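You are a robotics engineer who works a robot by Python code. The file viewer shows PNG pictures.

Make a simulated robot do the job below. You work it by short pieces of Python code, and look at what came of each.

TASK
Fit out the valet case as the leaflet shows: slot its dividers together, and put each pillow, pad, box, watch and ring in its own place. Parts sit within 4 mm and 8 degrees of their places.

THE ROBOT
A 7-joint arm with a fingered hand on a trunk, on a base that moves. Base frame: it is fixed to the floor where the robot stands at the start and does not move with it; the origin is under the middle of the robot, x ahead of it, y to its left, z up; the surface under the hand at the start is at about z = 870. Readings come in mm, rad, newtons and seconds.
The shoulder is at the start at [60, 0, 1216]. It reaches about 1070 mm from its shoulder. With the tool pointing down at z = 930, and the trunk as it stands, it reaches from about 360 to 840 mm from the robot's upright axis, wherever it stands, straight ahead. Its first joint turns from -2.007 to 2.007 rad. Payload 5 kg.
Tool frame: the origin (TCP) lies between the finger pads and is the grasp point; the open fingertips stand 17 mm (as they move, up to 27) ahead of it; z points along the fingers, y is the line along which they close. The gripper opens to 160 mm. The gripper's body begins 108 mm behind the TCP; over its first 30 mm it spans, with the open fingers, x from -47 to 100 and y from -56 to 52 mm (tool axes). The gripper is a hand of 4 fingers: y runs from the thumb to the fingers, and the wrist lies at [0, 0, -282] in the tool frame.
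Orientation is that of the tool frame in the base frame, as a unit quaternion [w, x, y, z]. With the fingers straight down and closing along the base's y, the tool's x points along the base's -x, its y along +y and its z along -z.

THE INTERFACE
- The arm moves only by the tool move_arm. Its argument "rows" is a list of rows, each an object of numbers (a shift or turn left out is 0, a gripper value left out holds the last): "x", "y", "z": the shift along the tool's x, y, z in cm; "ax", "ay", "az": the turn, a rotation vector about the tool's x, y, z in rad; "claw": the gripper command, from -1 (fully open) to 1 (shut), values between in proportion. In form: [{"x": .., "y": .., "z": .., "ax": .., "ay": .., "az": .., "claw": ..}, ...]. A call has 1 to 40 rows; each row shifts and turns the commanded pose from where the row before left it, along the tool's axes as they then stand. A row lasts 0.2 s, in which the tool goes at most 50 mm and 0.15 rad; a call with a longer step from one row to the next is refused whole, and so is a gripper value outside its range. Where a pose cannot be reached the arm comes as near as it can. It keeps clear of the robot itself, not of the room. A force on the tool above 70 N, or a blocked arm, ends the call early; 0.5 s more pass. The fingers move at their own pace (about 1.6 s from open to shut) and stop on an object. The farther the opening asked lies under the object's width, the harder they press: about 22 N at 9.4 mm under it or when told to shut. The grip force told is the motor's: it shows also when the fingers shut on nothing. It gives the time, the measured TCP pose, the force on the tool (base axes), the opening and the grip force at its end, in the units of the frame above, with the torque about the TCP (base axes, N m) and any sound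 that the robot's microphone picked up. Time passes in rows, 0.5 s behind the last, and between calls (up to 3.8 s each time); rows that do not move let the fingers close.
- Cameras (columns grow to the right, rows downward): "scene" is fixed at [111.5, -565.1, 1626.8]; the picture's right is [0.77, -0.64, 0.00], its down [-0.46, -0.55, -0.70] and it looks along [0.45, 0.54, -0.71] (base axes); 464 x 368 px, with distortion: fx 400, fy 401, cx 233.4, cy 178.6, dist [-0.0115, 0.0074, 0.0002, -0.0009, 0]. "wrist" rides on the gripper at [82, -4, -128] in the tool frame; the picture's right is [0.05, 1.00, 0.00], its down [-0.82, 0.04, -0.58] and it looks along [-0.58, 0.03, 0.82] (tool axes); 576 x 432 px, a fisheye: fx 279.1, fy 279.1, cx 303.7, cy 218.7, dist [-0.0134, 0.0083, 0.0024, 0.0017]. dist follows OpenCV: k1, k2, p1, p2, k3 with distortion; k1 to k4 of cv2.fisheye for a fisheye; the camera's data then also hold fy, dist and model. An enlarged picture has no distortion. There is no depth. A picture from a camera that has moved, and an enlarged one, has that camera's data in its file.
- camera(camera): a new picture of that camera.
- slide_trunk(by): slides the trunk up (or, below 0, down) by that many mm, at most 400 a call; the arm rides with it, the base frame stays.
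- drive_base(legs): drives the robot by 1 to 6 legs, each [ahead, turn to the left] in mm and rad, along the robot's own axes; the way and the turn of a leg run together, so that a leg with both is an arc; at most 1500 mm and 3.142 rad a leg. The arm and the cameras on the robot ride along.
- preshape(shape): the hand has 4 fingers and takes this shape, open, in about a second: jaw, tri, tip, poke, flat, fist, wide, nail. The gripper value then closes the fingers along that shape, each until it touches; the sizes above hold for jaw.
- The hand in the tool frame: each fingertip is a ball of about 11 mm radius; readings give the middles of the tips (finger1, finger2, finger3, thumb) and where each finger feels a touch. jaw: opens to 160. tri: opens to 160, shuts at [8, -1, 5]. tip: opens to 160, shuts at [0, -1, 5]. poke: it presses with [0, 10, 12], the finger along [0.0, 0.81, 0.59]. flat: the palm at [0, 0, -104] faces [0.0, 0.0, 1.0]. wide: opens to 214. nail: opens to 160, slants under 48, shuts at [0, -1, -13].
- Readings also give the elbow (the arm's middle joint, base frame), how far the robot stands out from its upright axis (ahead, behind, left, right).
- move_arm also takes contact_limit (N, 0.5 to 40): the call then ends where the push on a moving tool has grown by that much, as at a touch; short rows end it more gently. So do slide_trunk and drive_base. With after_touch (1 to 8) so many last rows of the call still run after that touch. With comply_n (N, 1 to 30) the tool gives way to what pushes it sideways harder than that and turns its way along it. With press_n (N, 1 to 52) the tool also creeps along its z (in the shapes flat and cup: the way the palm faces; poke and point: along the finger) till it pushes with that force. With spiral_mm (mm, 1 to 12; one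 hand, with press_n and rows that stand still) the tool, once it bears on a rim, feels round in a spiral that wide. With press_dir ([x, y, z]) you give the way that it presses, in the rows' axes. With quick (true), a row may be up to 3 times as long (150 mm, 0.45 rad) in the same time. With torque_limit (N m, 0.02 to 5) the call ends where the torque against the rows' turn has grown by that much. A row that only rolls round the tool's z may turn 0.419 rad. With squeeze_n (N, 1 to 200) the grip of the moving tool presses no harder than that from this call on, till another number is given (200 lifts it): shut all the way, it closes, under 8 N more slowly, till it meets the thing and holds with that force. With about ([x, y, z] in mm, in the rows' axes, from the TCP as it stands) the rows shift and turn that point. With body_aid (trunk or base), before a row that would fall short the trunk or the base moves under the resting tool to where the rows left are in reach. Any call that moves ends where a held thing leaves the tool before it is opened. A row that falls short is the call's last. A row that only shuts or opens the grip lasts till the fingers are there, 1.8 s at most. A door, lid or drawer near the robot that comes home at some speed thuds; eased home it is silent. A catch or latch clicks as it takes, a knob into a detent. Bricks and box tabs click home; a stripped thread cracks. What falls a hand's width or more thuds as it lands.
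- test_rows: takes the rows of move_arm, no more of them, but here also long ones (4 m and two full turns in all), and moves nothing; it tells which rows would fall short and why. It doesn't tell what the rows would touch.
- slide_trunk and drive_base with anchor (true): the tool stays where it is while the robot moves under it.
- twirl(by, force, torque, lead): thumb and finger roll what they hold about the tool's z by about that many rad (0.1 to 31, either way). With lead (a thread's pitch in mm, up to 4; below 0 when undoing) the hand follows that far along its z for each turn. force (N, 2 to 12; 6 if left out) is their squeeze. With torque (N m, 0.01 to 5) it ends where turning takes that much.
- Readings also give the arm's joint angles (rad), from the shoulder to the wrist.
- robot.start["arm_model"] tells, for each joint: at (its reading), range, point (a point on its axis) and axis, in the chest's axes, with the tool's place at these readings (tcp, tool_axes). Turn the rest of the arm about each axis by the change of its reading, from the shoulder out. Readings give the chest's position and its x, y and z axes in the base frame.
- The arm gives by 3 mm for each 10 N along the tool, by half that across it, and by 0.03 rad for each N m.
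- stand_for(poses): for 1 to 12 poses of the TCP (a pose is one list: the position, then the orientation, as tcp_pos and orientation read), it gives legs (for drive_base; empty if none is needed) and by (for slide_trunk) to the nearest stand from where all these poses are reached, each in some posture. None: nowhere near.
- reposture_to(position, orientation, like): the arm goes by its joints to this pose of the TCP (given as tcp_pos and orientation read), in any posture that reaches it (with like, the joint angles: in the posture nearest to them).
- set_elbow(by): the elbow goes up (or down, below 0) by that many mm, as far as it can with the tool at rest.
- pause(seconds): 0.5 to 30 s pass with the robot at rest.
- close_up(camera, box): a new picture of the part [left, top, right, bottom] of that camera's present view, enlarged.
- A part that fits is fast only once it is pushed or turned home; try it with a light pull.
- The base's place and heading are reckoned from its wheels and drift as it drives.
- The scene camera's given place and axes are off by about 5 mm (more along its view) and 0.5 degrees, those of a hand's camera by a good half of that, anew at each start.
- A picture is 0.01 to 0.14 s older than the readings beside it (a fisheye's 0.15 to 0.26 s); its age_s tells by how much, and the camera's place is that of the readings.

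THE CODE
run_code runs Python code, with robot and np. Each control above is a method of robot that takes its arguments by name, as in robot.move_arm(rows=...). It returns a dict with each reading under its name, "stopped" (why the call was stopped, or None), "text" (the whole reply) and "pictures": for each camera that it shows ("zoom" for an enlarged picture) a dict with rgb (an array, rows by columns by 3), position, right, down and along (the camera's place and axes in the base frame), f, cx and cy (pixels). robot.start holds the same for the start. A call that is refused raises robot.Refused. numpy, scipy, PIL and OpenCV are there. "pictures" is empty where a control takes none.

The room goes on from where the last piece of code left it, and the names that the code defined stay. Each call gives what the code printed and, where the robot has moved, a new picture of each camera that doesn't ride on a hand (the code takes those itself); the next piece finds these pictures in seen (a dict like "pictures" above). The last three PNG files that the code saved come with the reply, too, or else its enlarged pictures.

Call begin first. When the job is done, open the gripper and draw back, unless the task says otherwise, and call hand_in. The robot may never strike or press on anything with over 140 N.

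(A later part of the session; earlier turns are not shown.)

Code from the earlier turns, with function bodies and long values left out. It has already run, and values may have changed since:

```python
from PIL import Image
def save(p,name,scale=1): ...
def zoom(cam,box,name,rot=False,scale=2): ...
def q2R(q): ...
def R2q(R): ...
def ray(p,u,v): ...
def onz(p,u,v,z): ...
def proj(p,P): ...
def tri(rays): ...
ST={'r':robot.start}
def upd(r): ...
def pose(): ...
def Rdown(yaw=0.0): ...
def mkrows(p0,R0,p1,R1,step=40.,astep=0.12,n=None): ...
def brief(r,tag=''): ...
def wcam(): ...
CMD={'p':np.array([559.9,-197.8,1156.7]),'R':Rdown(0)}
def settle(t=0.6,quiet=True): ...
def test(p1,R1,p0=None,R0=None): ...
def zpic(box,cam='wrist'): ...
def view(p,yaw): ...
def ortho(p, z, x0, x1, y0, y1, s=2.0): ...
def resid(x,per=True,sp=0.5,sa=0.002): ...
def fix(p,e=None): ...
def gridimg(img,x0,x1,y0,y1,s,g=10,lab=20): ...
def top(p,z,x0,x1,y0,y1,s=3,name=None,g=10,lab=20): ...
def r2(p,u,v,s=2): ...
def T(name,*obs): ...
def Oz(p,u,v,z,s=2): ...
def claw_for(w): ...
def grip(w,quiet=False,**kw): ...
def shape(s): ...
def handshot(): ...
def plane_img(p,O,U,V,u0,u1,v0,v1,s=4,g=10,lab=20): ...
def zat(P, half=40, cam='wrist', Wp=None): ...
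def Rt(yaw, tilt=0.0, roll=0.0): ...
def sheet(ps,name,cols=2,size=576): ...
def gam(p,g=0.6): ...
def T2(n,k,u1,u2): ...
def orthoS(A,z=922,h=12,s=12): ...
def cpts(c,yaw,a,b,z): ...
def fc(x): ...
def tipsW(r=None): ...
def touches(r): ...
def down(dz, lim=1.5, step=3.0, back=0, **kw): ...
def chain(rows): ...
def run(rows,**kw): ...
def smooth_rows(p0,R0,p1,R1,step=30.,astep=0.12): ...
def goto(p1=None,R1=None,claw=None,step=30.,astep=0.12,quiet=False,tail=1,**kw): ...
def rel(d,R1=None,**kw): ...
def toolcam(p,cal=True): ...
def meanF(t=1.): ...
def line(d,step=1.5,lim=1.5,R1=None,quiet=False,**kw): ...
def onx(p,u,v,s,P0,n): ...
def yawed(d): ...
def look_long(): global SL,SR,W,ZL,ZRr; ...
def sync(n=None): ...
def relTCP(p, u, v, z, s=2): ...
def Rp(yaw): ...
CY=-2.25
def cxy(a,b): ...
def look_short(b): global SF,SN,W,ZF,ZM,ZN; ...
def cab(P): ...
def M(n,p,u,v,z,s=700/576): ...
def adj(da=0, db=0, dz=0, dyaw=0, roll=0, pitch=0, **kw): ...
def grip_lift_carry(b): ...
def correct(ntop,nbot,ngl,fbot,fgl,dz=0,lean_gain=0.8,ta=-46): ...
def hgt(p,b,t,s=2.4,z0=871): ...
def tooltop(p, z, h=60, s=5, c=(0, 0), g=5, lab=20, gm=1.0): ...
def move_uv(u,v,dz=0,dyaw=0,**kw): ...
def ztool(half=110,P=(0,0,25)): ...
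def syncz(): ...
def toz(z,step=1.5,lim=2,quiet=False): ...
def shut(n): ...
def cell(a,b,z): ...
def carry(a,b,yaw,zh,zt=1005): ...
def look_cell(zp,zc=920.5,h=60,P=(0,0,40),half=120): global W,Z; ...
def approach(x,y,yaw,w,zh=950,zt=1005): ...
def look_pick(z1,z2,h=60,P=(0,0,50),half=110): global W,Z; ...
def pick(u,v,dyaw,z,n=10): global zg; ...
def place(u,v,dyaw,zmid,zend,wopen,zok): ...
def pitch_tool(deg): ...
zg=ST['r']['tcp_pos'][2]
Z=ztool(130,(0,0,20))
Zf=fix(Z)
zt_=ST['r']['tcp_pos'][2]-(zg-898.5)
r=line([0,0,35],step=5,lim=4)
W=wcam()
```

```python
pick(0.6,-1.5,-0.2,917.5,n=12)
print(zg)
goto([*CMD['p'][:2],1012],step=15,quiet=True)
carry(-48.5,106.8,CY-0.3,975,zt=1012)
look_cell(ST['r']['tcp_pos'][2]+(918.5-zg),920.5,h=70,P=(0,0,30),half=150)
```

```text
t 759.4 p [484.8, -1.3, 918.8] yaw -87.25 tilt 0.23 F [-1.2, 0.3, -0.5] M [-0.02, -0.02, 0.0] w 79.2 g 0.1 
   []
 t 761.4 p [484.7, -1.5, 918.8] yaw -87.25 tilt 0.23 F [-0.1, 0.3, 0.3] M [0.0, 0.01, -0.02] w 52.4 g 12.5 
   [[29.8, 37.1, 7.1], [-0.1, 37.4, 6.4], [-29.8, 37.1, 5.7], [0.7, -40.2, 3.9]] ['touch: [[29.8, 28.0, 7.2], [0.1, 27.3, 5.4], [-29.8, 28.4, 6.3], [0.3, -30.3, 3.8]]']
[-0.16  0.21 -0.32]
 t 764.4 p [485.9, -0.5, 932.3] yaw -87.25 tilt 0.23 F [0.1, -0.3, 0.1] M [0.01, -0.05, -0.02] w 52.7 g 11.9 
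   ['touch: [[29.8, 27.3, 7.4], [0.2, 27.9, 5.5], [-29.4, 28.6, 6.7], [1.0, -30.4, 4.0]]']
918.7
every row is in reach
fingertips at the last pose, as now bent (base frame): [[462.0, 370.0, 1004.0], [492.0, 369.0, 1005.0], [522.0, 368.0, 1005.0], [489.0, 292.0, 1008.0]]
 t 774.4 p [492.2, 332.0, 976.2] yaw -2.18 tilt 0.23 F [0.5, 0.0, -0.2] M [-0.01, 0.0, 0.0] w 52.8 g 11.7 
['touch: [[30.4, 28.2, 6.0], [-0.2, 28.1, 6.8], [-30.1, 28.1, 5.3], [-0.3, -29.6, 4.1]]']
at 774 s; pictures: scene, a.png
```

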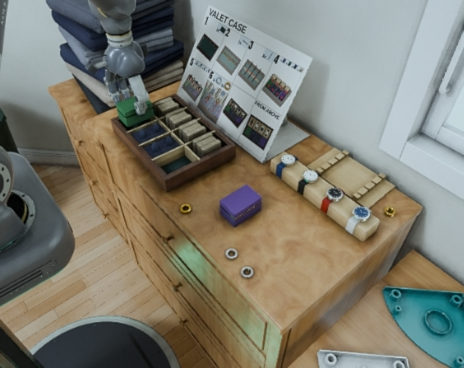

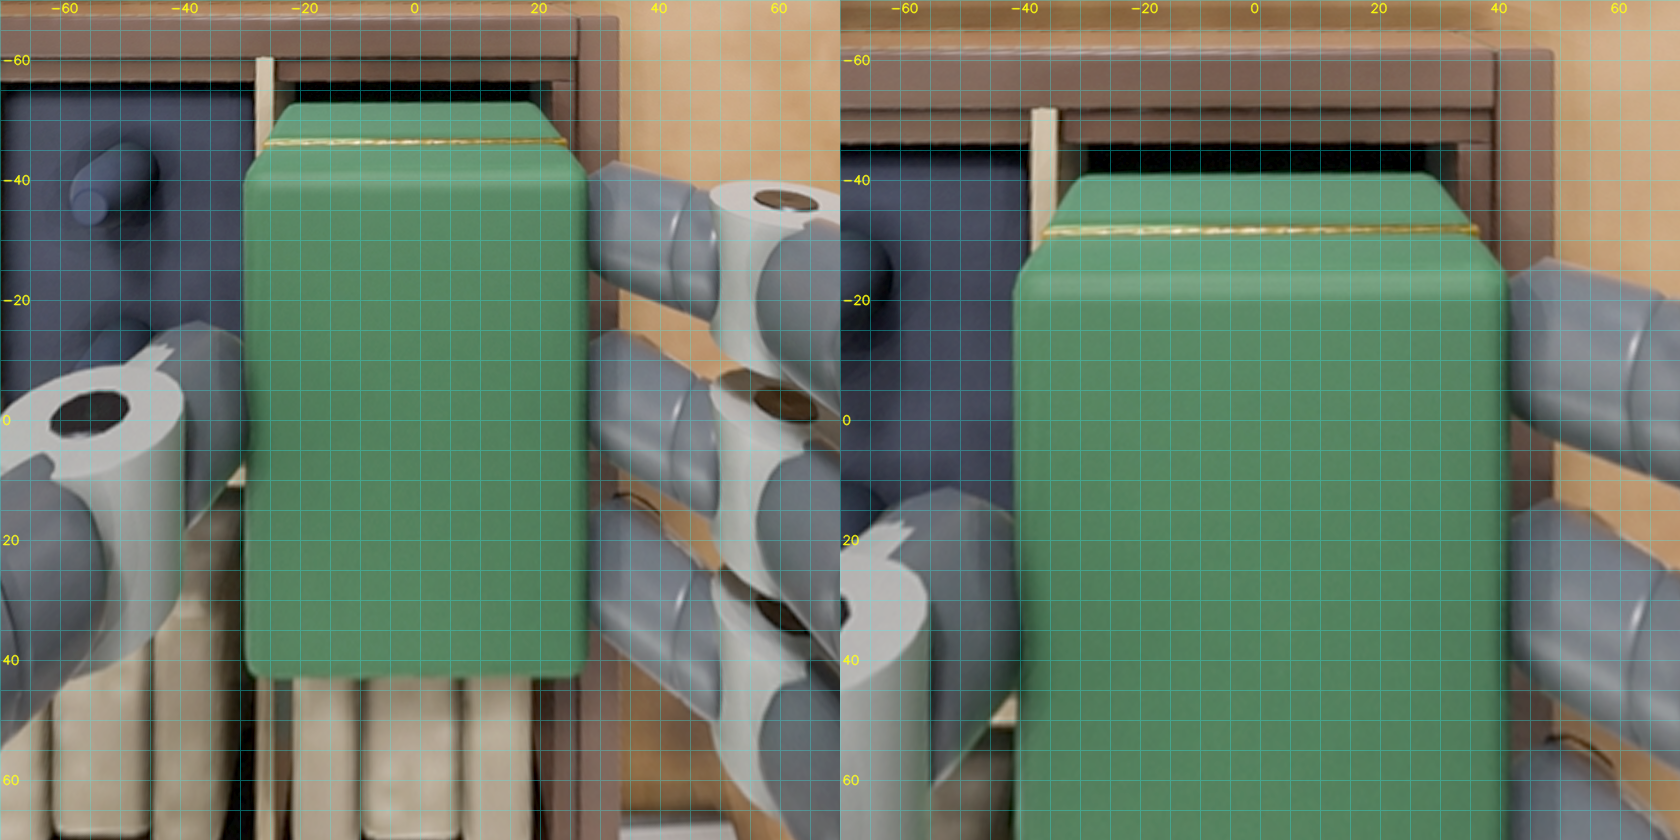

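```python
move_uv(0.5,0.7,-1.5,0,quiet=True)
r=toz(960,1.0,1.5)
if not r['stopped']: r=toz(933,1.0,1.5)
print(meanF())
look_cell(ST['r']['tcp_pos'][2]+(918.5-zg),920.5,h=70,P=(0,0,10),half=160)
```

```text
t 778.5 p [491.7, 333.5, 959.0] yaw -2.18 tilt 0.23 F [0.0, 0.0, -1.1] M [0.0, 0.01, -0.04] w 52.8 g 12.5 
   ['touch: [[30.0, 27.6, 5.8], [-0.4, 27.0, 6.6], [-30.3, 28.0, 5.9], [-0.1, -29.9, 3.8]]']
 t 784.0 p [492.1, 333.0, 936.2] yaw -2.18 tilt 0.11 F [-0.4, -0.7, 0.3] M [0.05, -0.02, 0.02] w 52.5 g 12.1 STOP stopped in row 25: the force on the tool changed by as much as was asked; the commanded pose now lies on the row's line, as far along as the tool got
   ['touch: [[29.9, 28.3, 6.1], [0.1, 29.2, 8.1], [-30.1, 28.3, 5.6], [-0.1, -30.4, 4.1]]']
[-0.16 -0.19  0.25]
at 785 s; pictures: scene, a.png
```

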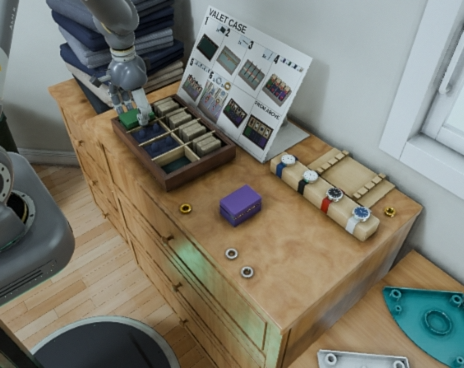

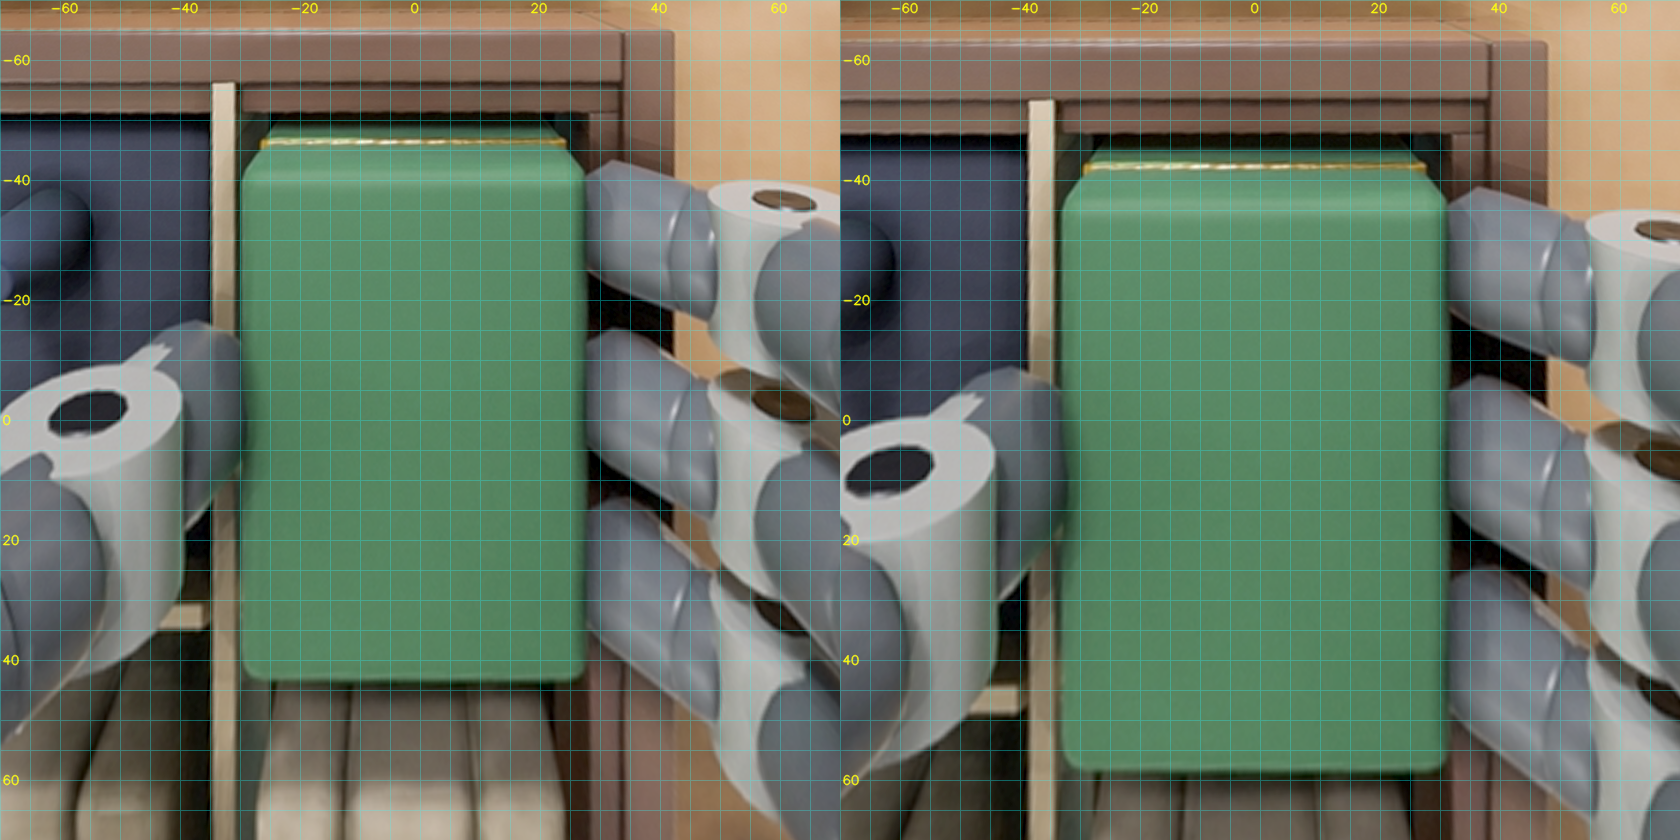

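```python
move_uv(-0.3,-0.8,0.8,0,quiet=True)
r=grip(68)
r=line([0,0,35],step=5,lim=4)
look_cell(933,920.5,h=70,P=(0,0,45),half=150); Image.open('a.png').save('b.png')
goto([*CMD['p'][:2],1010],step=20,quiet=True)
goto([510,100,1010],Rdown(-90),quiet=True)
approach(525.5,-93.5,-180,80,zh=965,zt=1010)
look_pick(918.5,900,h=70,P=(0,0,45),half=140)
```

```text
t 787.4 p [490.8, 333.1, 938.9] yaw -2.18 tilt 0.11 F [1.0, -0.3, 2.1] M [0.14, 0.01, -0.01] w 70.0 g 0.1 
   tips [[30.5, 47.3, 6.3], [-0.1, 47.2, 6.1], [-30.1, 44.9, 5.8], [0.2, -46.9, 4.7]] ['touch: [[34.2, 47.8, 18.0], [-0.5, 47.9, 18.7], [-30.0, 45.9, 19.2], -]']
 t 789.1 p [491.2, 332.0, 972.1] yaw -2.18 tilt 0.26 F [0.1, -0.3, -0.7] M [-0.01, -0.01, -0.01] w 68.0 g 0.0 
   []
 t 803.3 p [526.0, -93.8, 965.0] yaw -179.77 tilt 0.36 F [-0.8, -0.1, -0.8] M [0.0, 0.03, 0.02] w 79.2 g 0.0
at 803 s; pictures: scene, b.png, a.png
```

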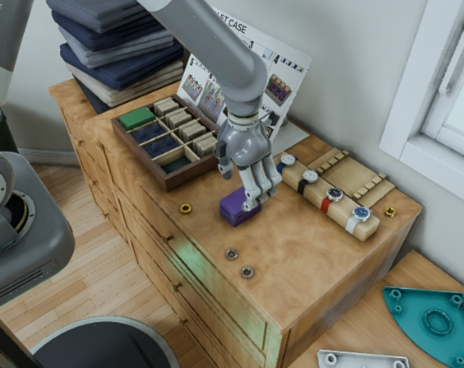

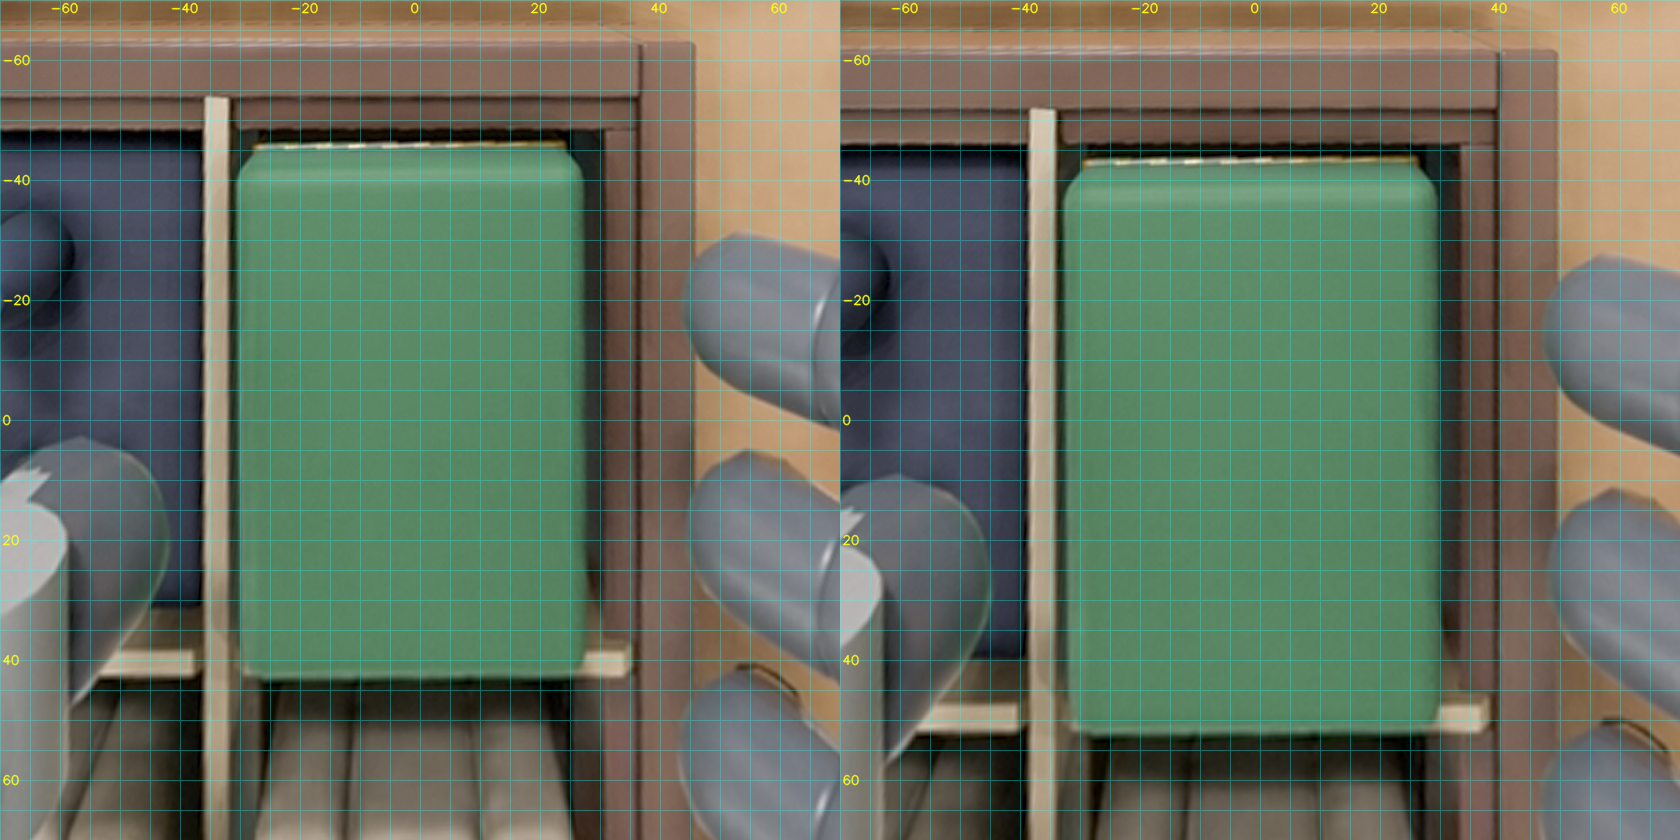

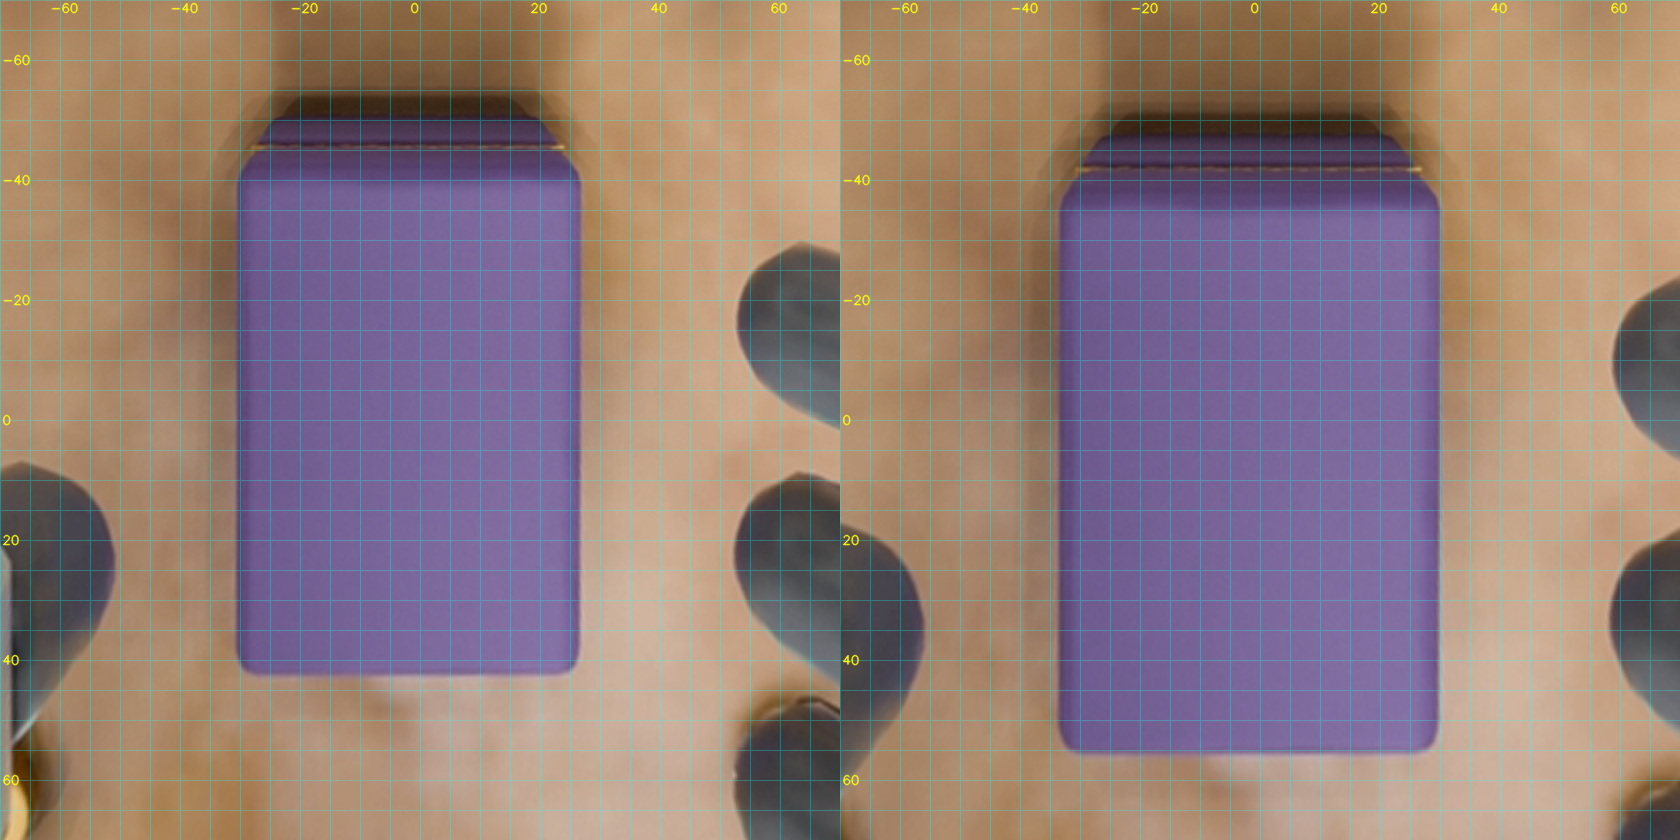

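```python
pick(-1.2,0,-0.1,917.5,n=12)
print(zg)
goto([*CMD['p'][:2],1012],step=15,quiet=True)
carry(-48.5,-106.8,-180+CY,975,zt=1012)
look_cell(ST['r']['tcp_pos'][2]+(918.5-zg),920.5,h=70,P=(0,0,30),half=150)
```

```text
t 809.1 p [525.0, -94.3, 917.7] yaw -179.77 tilt 0.36 F [-0.4, -0.4, -0.1] M [0.0, 0.02, 0.01] w 79.2 g 0.0 
   []
 t 811.0 p [525.1, -94.2, 917.8] yaw -179.77 tilt 0.36 F [-0.2, 0.4, 0.3] M [-0.02, 0.0, -0.01] w 52.8 g 11.9 
   [[30.9, 36.6, 5.9], [0.0, 37.0, 7.4], [-29.7, 36.0, 6.4], [0.5, -40.3, 4.5]] ['touch: [[30.4, 28.3, 6.4], [-0.1, 28.1, 5.8], [-30.0, 27.7, 6.1], [0.3, -30.2, 4.5]]']
[ 0.19  0.04 -0.11]
 t 813.9 p [524.5, -93.7, 932.0] yaw -179.77 tilt 0.36 F [-0.1, -0.4, -0.6] M [0.02, 0.02, -0.02] w 52.8 g 11.5 
   ['touch: [[30.2, 28.7, 5.3], [0.2, 28.1, 5.9], [-29.7, 28.8, 6.4], [-0.8, -29.9, 4.7]]']
917.8
every row is in reach
fingertips at the last pose, as now bent (base frame): [[512.0, 78.0, 1004.0], [482.0, 79.0, 1003.0], [452.0, 80.0, 1003.0], [485.0, 156.0, 1006.0]]
 t 822.7 p [485.1, 117.9, 975.2] yaw 178.17 tilt 0.11 F [0.6, -0.3, -0.7] M [0.01, 0.02, -0.01] w 52.5 g 11.7 
['touch: [[29.7, 26.8, 6.3], [0.1, 27.4, 5.7], [-30.0, 26.9, 6.0], [0.0, -30.5, 4.9]]']
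at 823 s; pictures: scene, a.png
```

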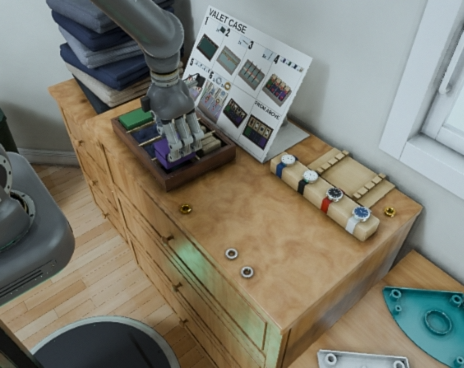

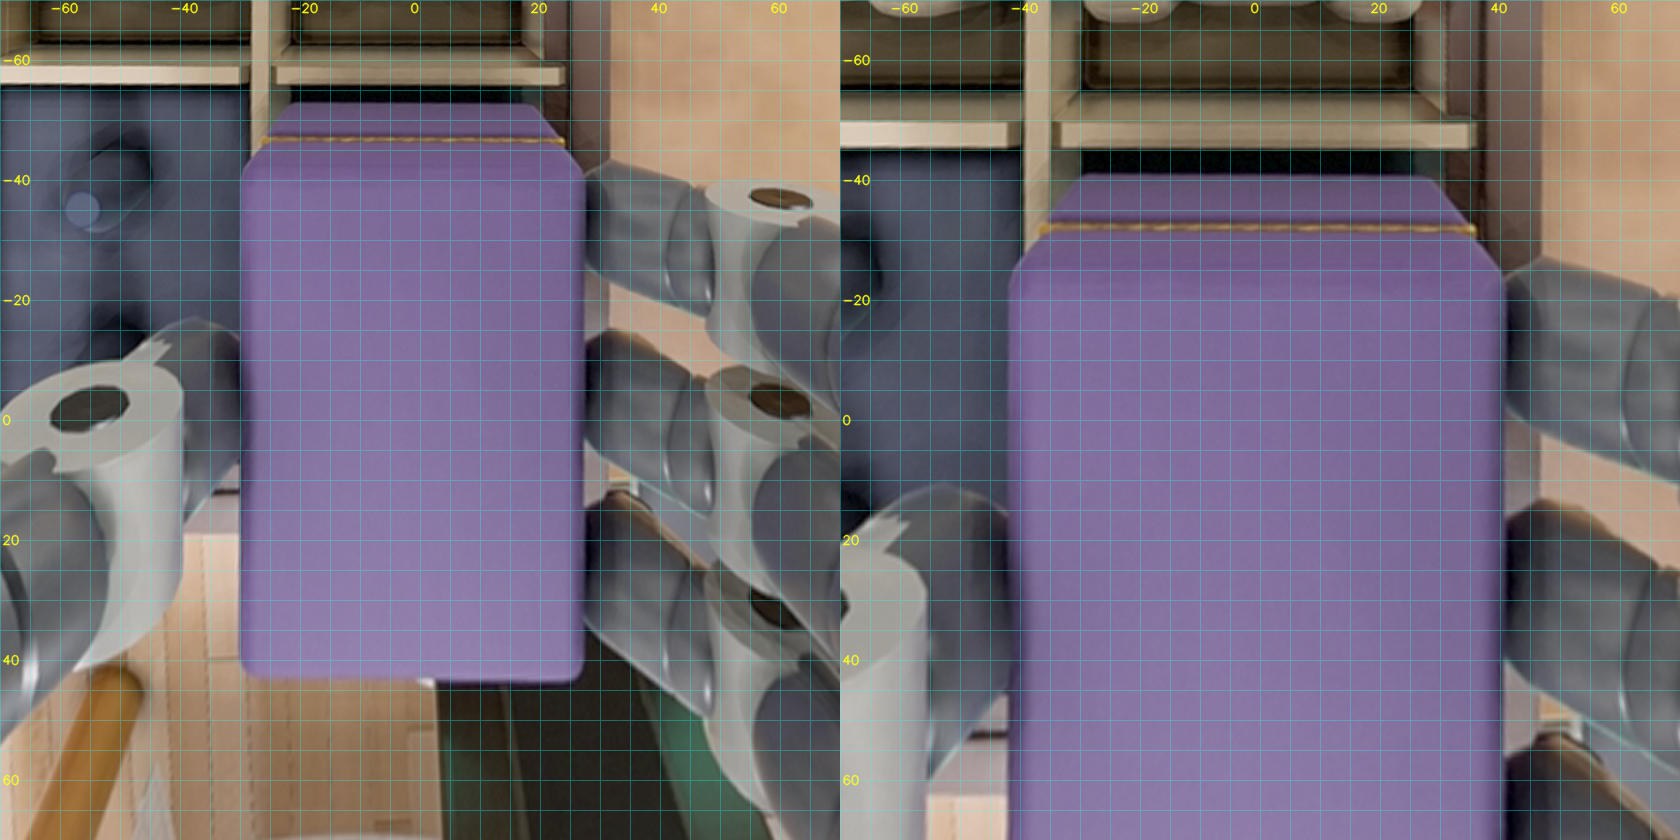

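```python
move_uv(-0.3,0.7,-1.5,0,quiet=True)
r=toz(960,1.0,1.5)
if not r['stopped']: r=toz(933,1.0,1.5)
print(meanF())
look_cell(ST['r']['tcp_pos'][2]+(918.5-zg),920.5,h=70,P=(0,0,10),half=160)
```

```text
t 826.5 p [484.6, 116.8, 958.7] yaw 178.17 tilt 0.11 F [0.2, 0.6, 0.1] M [0.01, 0.0, 0.0] w 51.9 g 12.3 
   ['touch: [[29.8, 28.4, 6.3], [0.2, 27.5, 5.8], [-30.1, 27.1, 6.0], [1.1, -30.2, 4.6]]']
 t 831.8 p [483.4, 117.3, 937.4] yaw 178.17 tilt 0.16 F [-0.4, 1.3, 0.5] M [-0.03, -0.02, -0.01] w 51.9 g 12.0 STOP stopped in row 24: the force on the tool changed by as much as was asked; the commanded pose now lies on the row's line, as far along as the tool got
   ['touch: [[29.1, 29.4, 8.0], [0.4, 28.2, 6.5], [-30.0, 27.7, 5.4], [0.1, -31.0, 4.7]]']
[0.19 0.56 0.23]
at 833 s; pictures: scene, a.png
```

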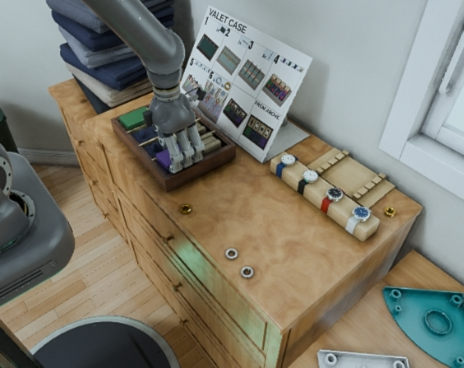

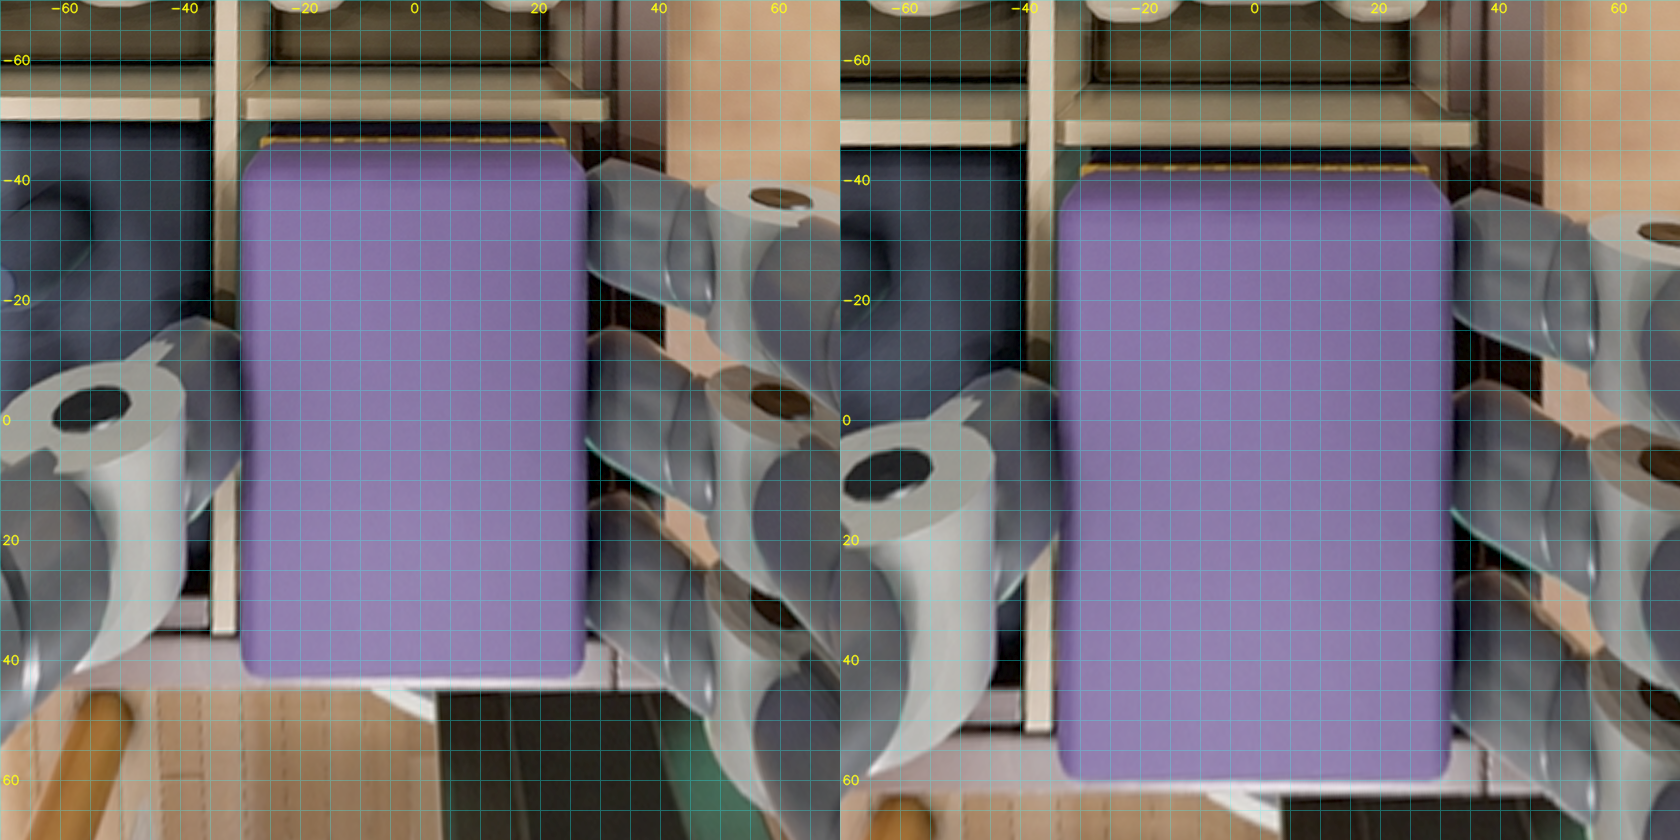

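```python
rel([0,0,1.5],quiet=True)
r=grip(68)
r=line([0,0,35],step=5,lim=4)
look_cell(933,920.5,h=70,P=(0,0,45),half=150); Image.open('a.png').save('b.png')
goto([*CMD['p'][:2],1020],step=20,quiet=True)
goto(cell(-20,0,1040),Rdown(-180+CY),claw=-1,quiet=True); settle(1,False)
W=wcam(); save(W,'c.png',2)
Z=zat(cell(48.5,0,932),half=200,Wp=W)
top(Z,932,520,660,70,370,5,'a.png');
```

```text
t 834.6 p [483.8, 116.0, 938.9] yaw 178.17 tilt 0.11 F [-0.1, 0.2, 0.5] M [-0.01, 0.01, 0.01] w 67.5 g 0.0 
   tips [[30.2, 43.9, 5.9], [-0.3, 44.3, 6.2], [-29.9, 44.4, 6.1], [0.6, -46.9, 4.3]] []
 t 836.5 p [483.9, 116.2, 973.8] yaw 178.05 tilt 0.11 F [0.0, -0.3, 0.0] M [-0.02, 0.03, -0.04] w 67.5 g 0.1 
   []
 t 840.5 p [516.3, 221.5, 1039.6] yaw 178.05 tilt 0.26 F [-0.1, 0.2, -0.2] M [0.02, 0.01, -0.01] w 160.2 g 0.2
at 840 s; pictures: scene, b.png, c.png, a.png
```

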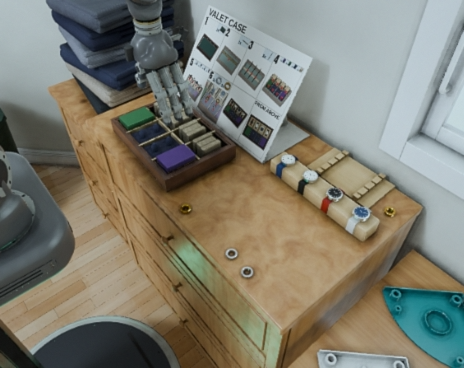

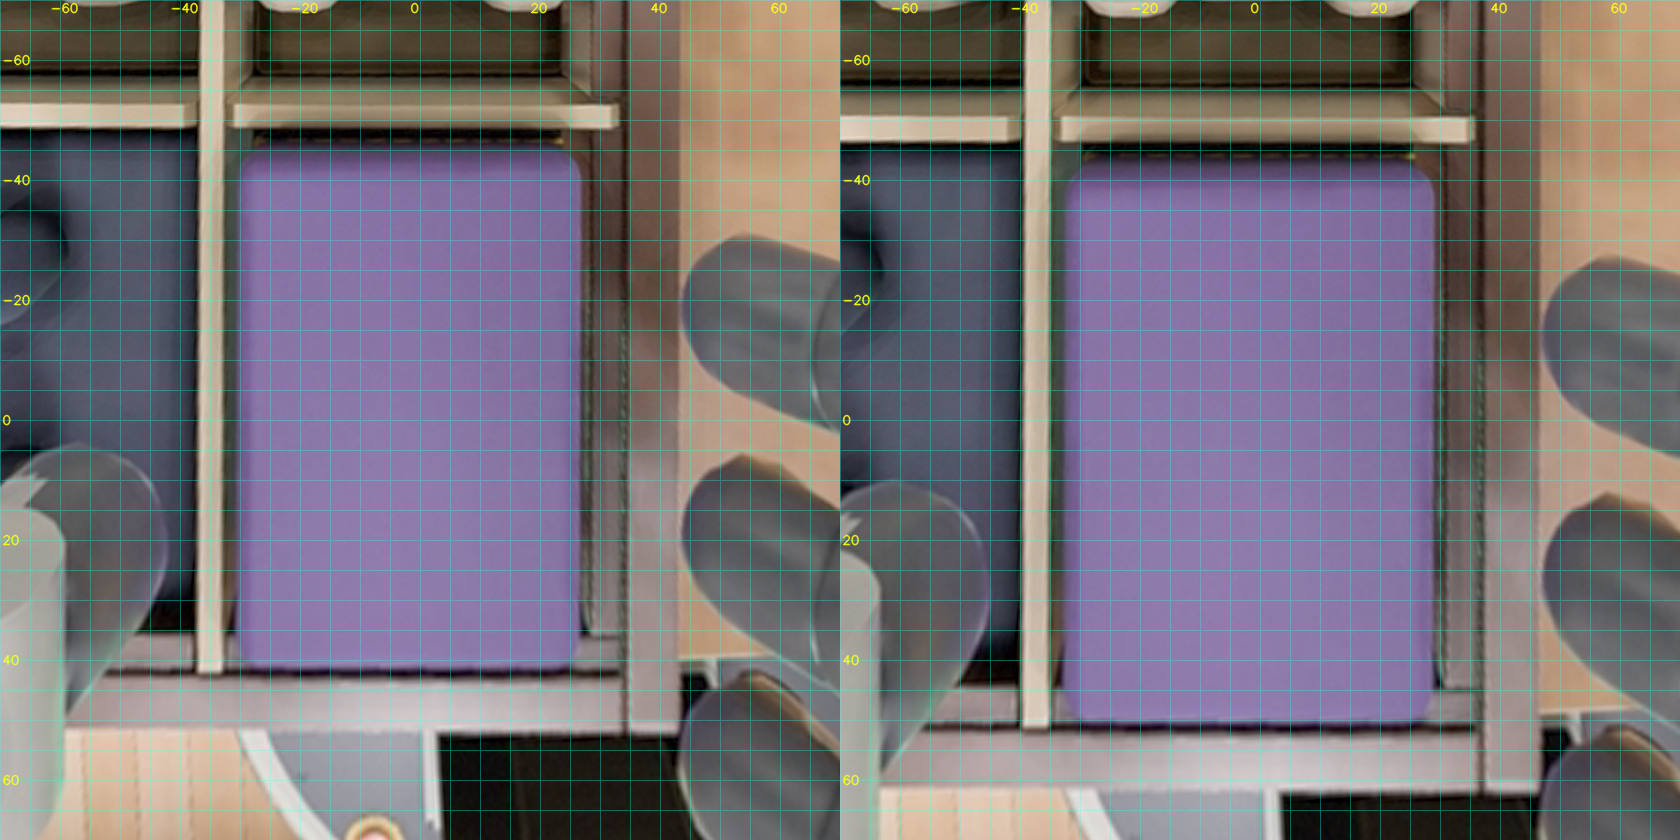

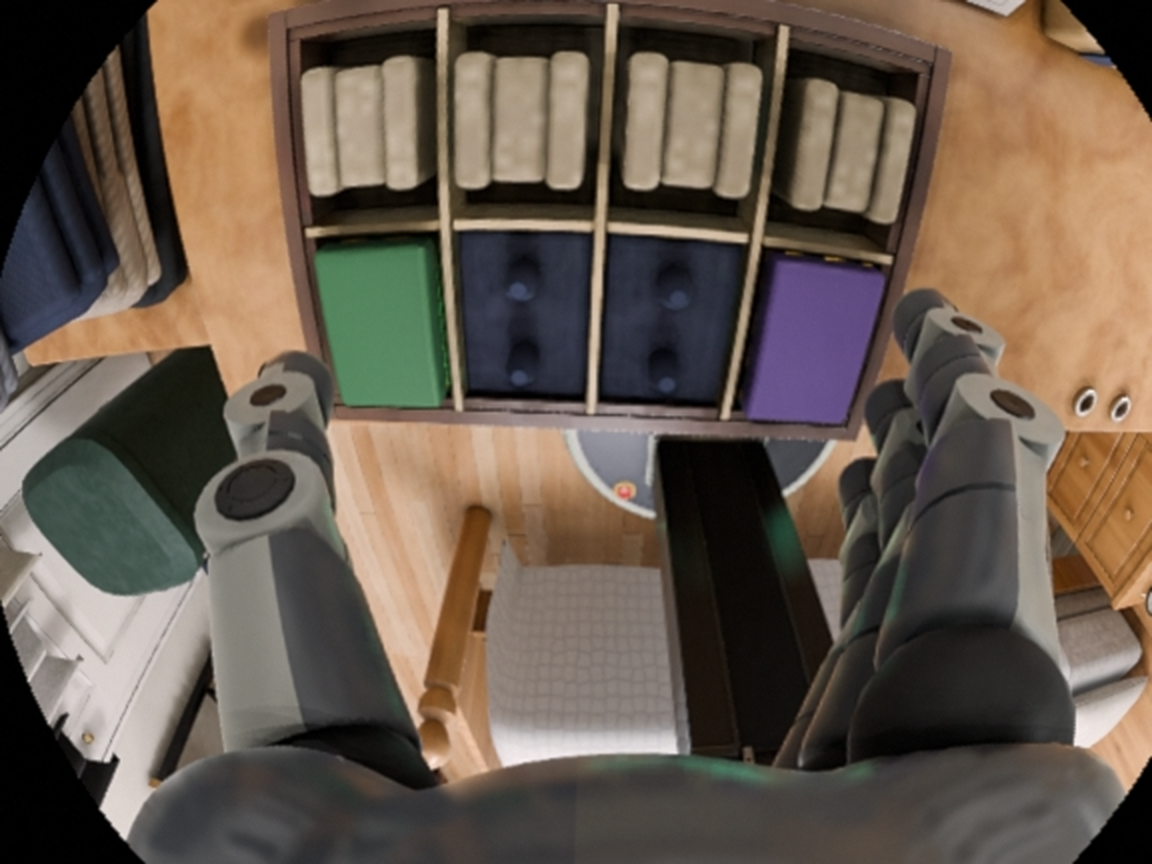

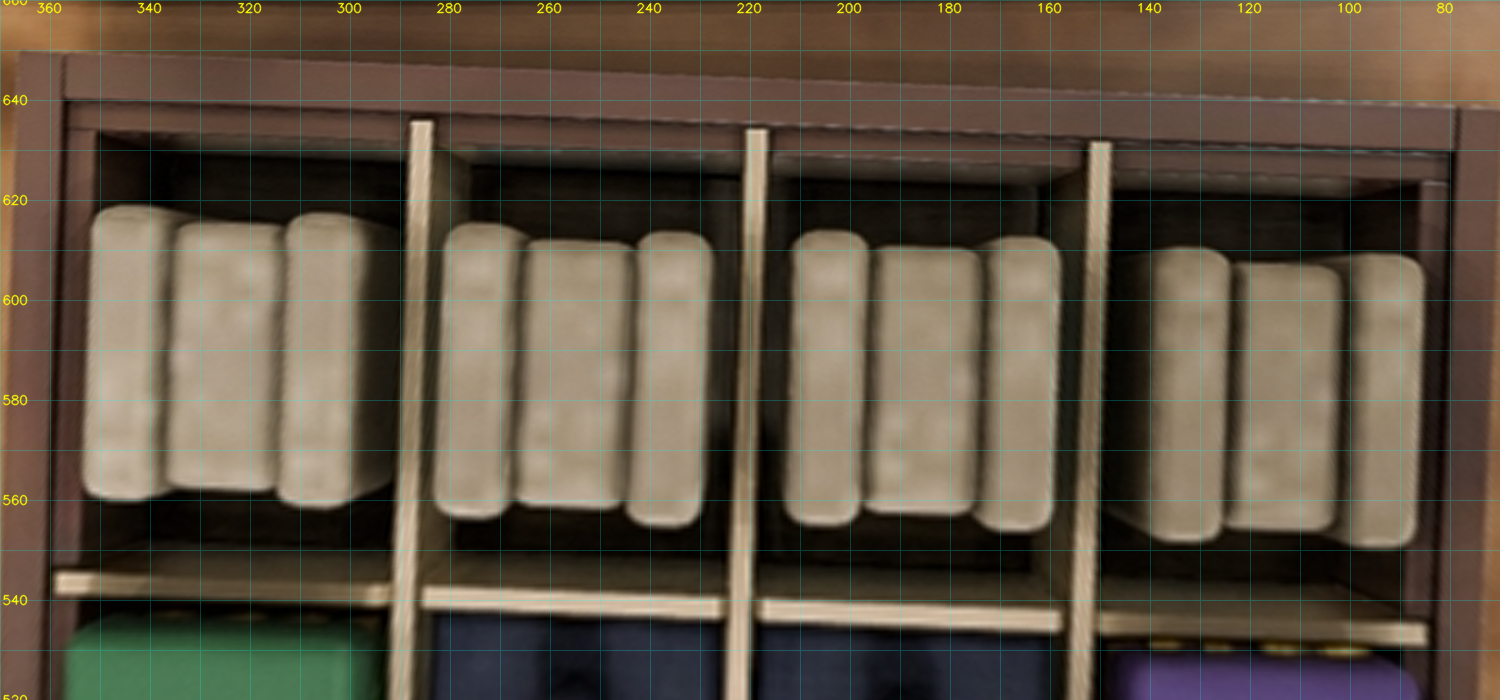

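```python
Zs=zat([707,-270,910],half=38,cam='scene'); save(Zs,'b.png',2)
goto([600,-60,1040],quiet=True)
shape('tip')
goto([640,-150,1010],Rdown(-180),claw=claw_for(56),quiet=True); settle(1,False)
W=wcam(); save(W,'c.png',2)
Z=zat([706,-100,915],half=100,Wp=W); save(Z,'a.png',2)
```

```text
t 847.5 p [640.0, -150.3, 1011.3] yaw 180.00 tilt 0.26 F [-0.3, 0.4, 0.1] M [0.02, 0.0, 0.03] w 56.5 g 0.0
at 848 s; pictures: scene, b.png, c.png, a.png
```

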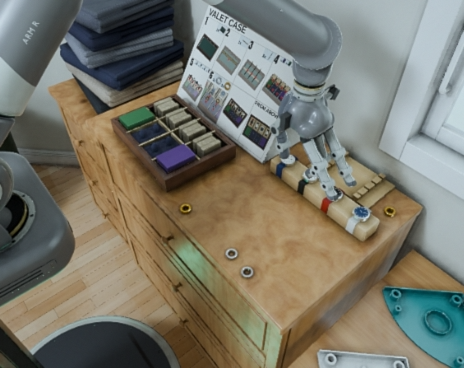

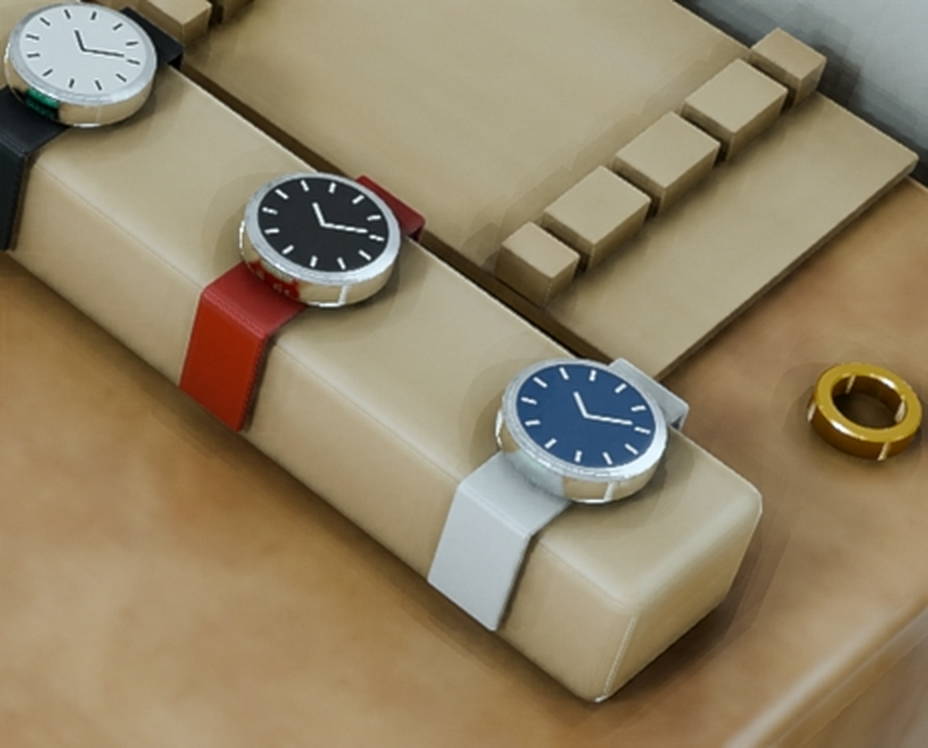

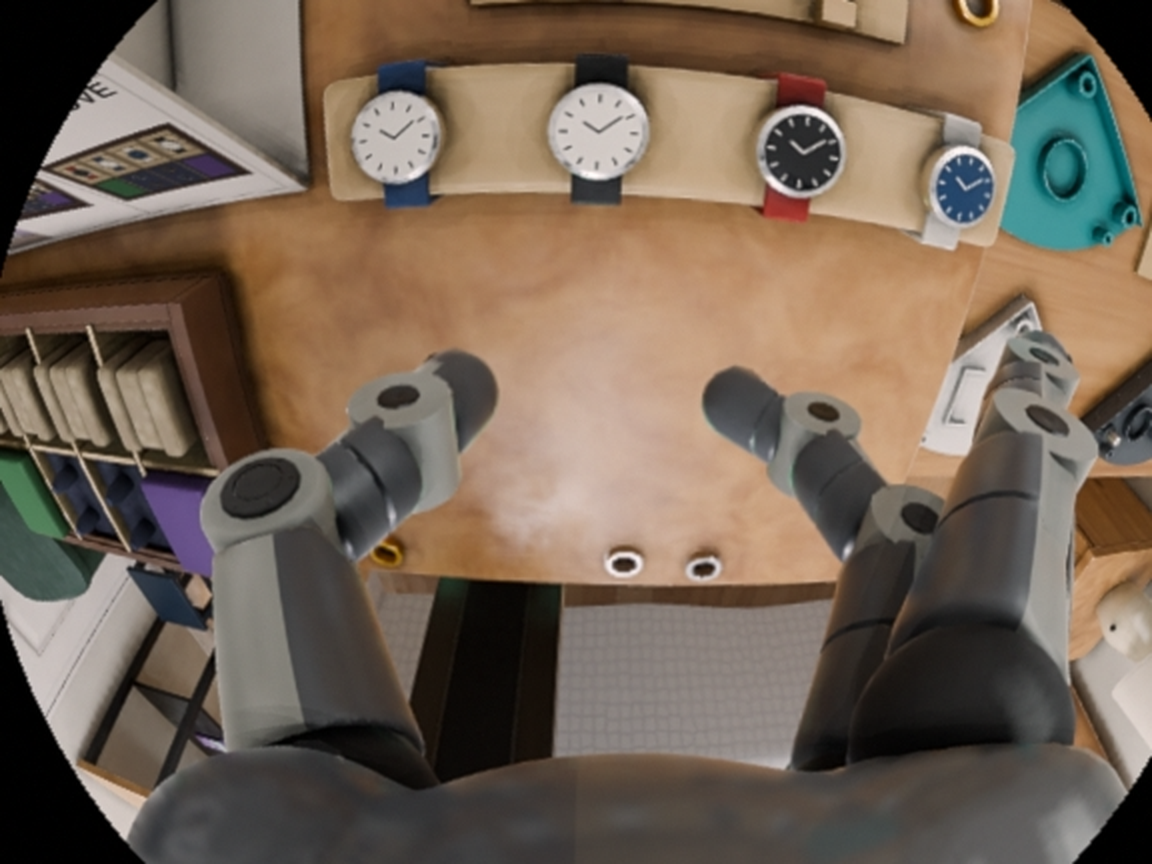

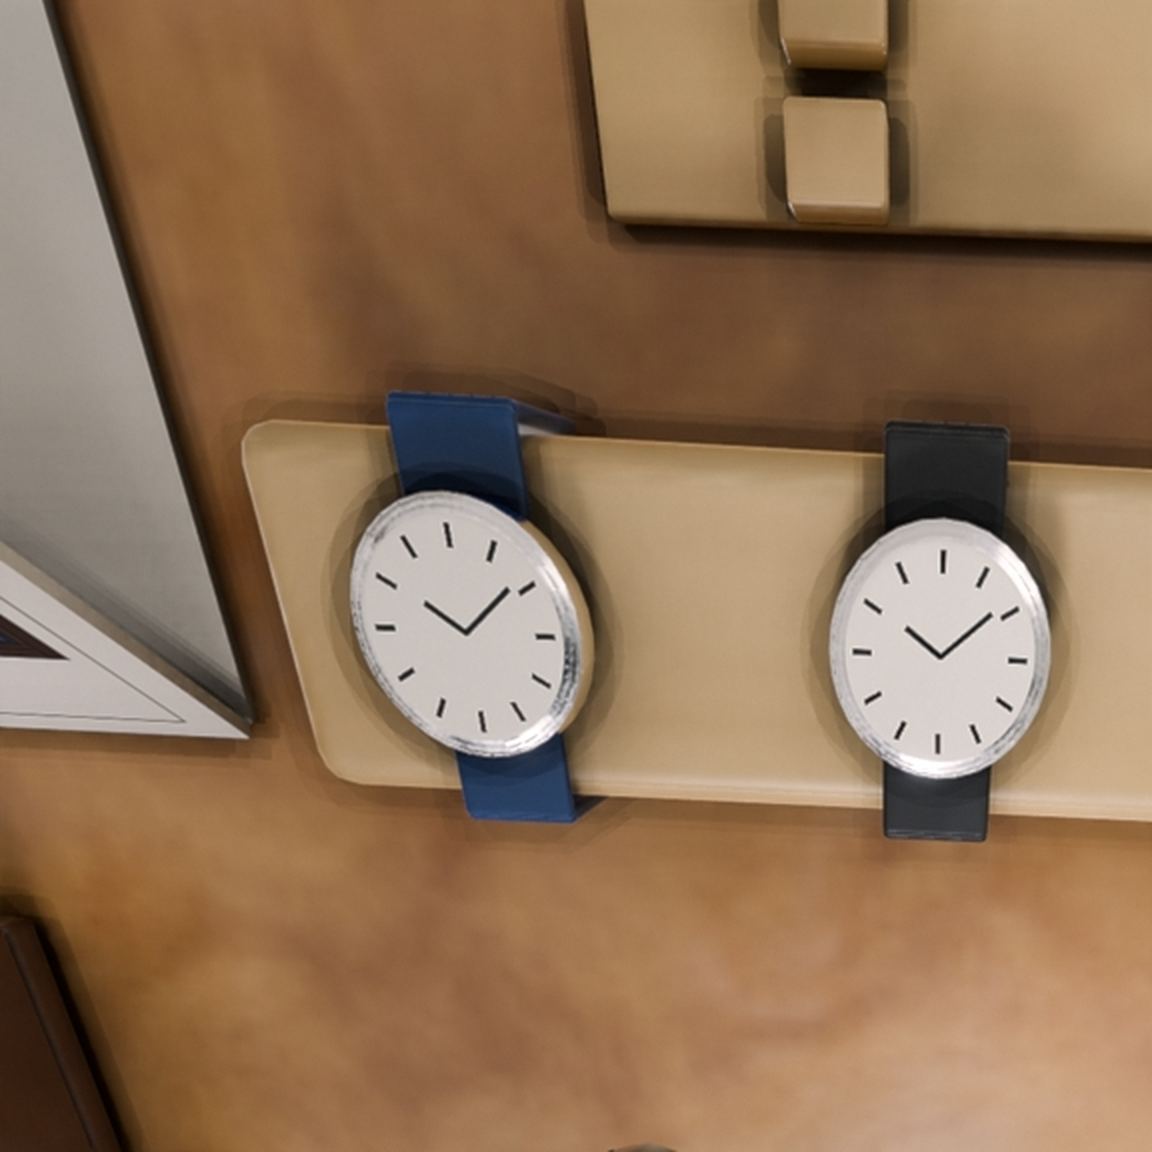

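```python
test([705.6,-68.1,1005],Rdown(-270))
approach(705.6,-68.1,-270,76,zh=970,zt=1010)
print(ST['r']['fingertips'])
W1=wcam(); Z1=zat([706,-68,915],half=70,Wp=W1); save(Z1,'b.png',2)
look_pick(926,916,h=50,P=(0,0,50),half=100)
```

```text
every row is in reach
fingertips at the last pose, as now bent (base frame): [[585.0, -99.0, 1018.0], [669.0, -69.0, 1000.0], [582.0, -39.0, 1021.0], [748.0, -68.0, 1002.0]]
 t 856.1 p [706.0, -69.5, 970.7] yaw 90.49 tilt 0.16 F [0.5, -0.4, 0.7] M [0.0, 0.01, -0.02] w 74.7 g 0.0 
[[30.0, 122.1, -11.3], [-0.4, 48.1, 6.2], [-29.8, 124.9, -14.6], [0.2, -50.0, 3.6]]
at 856 s; pictures: scene, b.png, a.png
```

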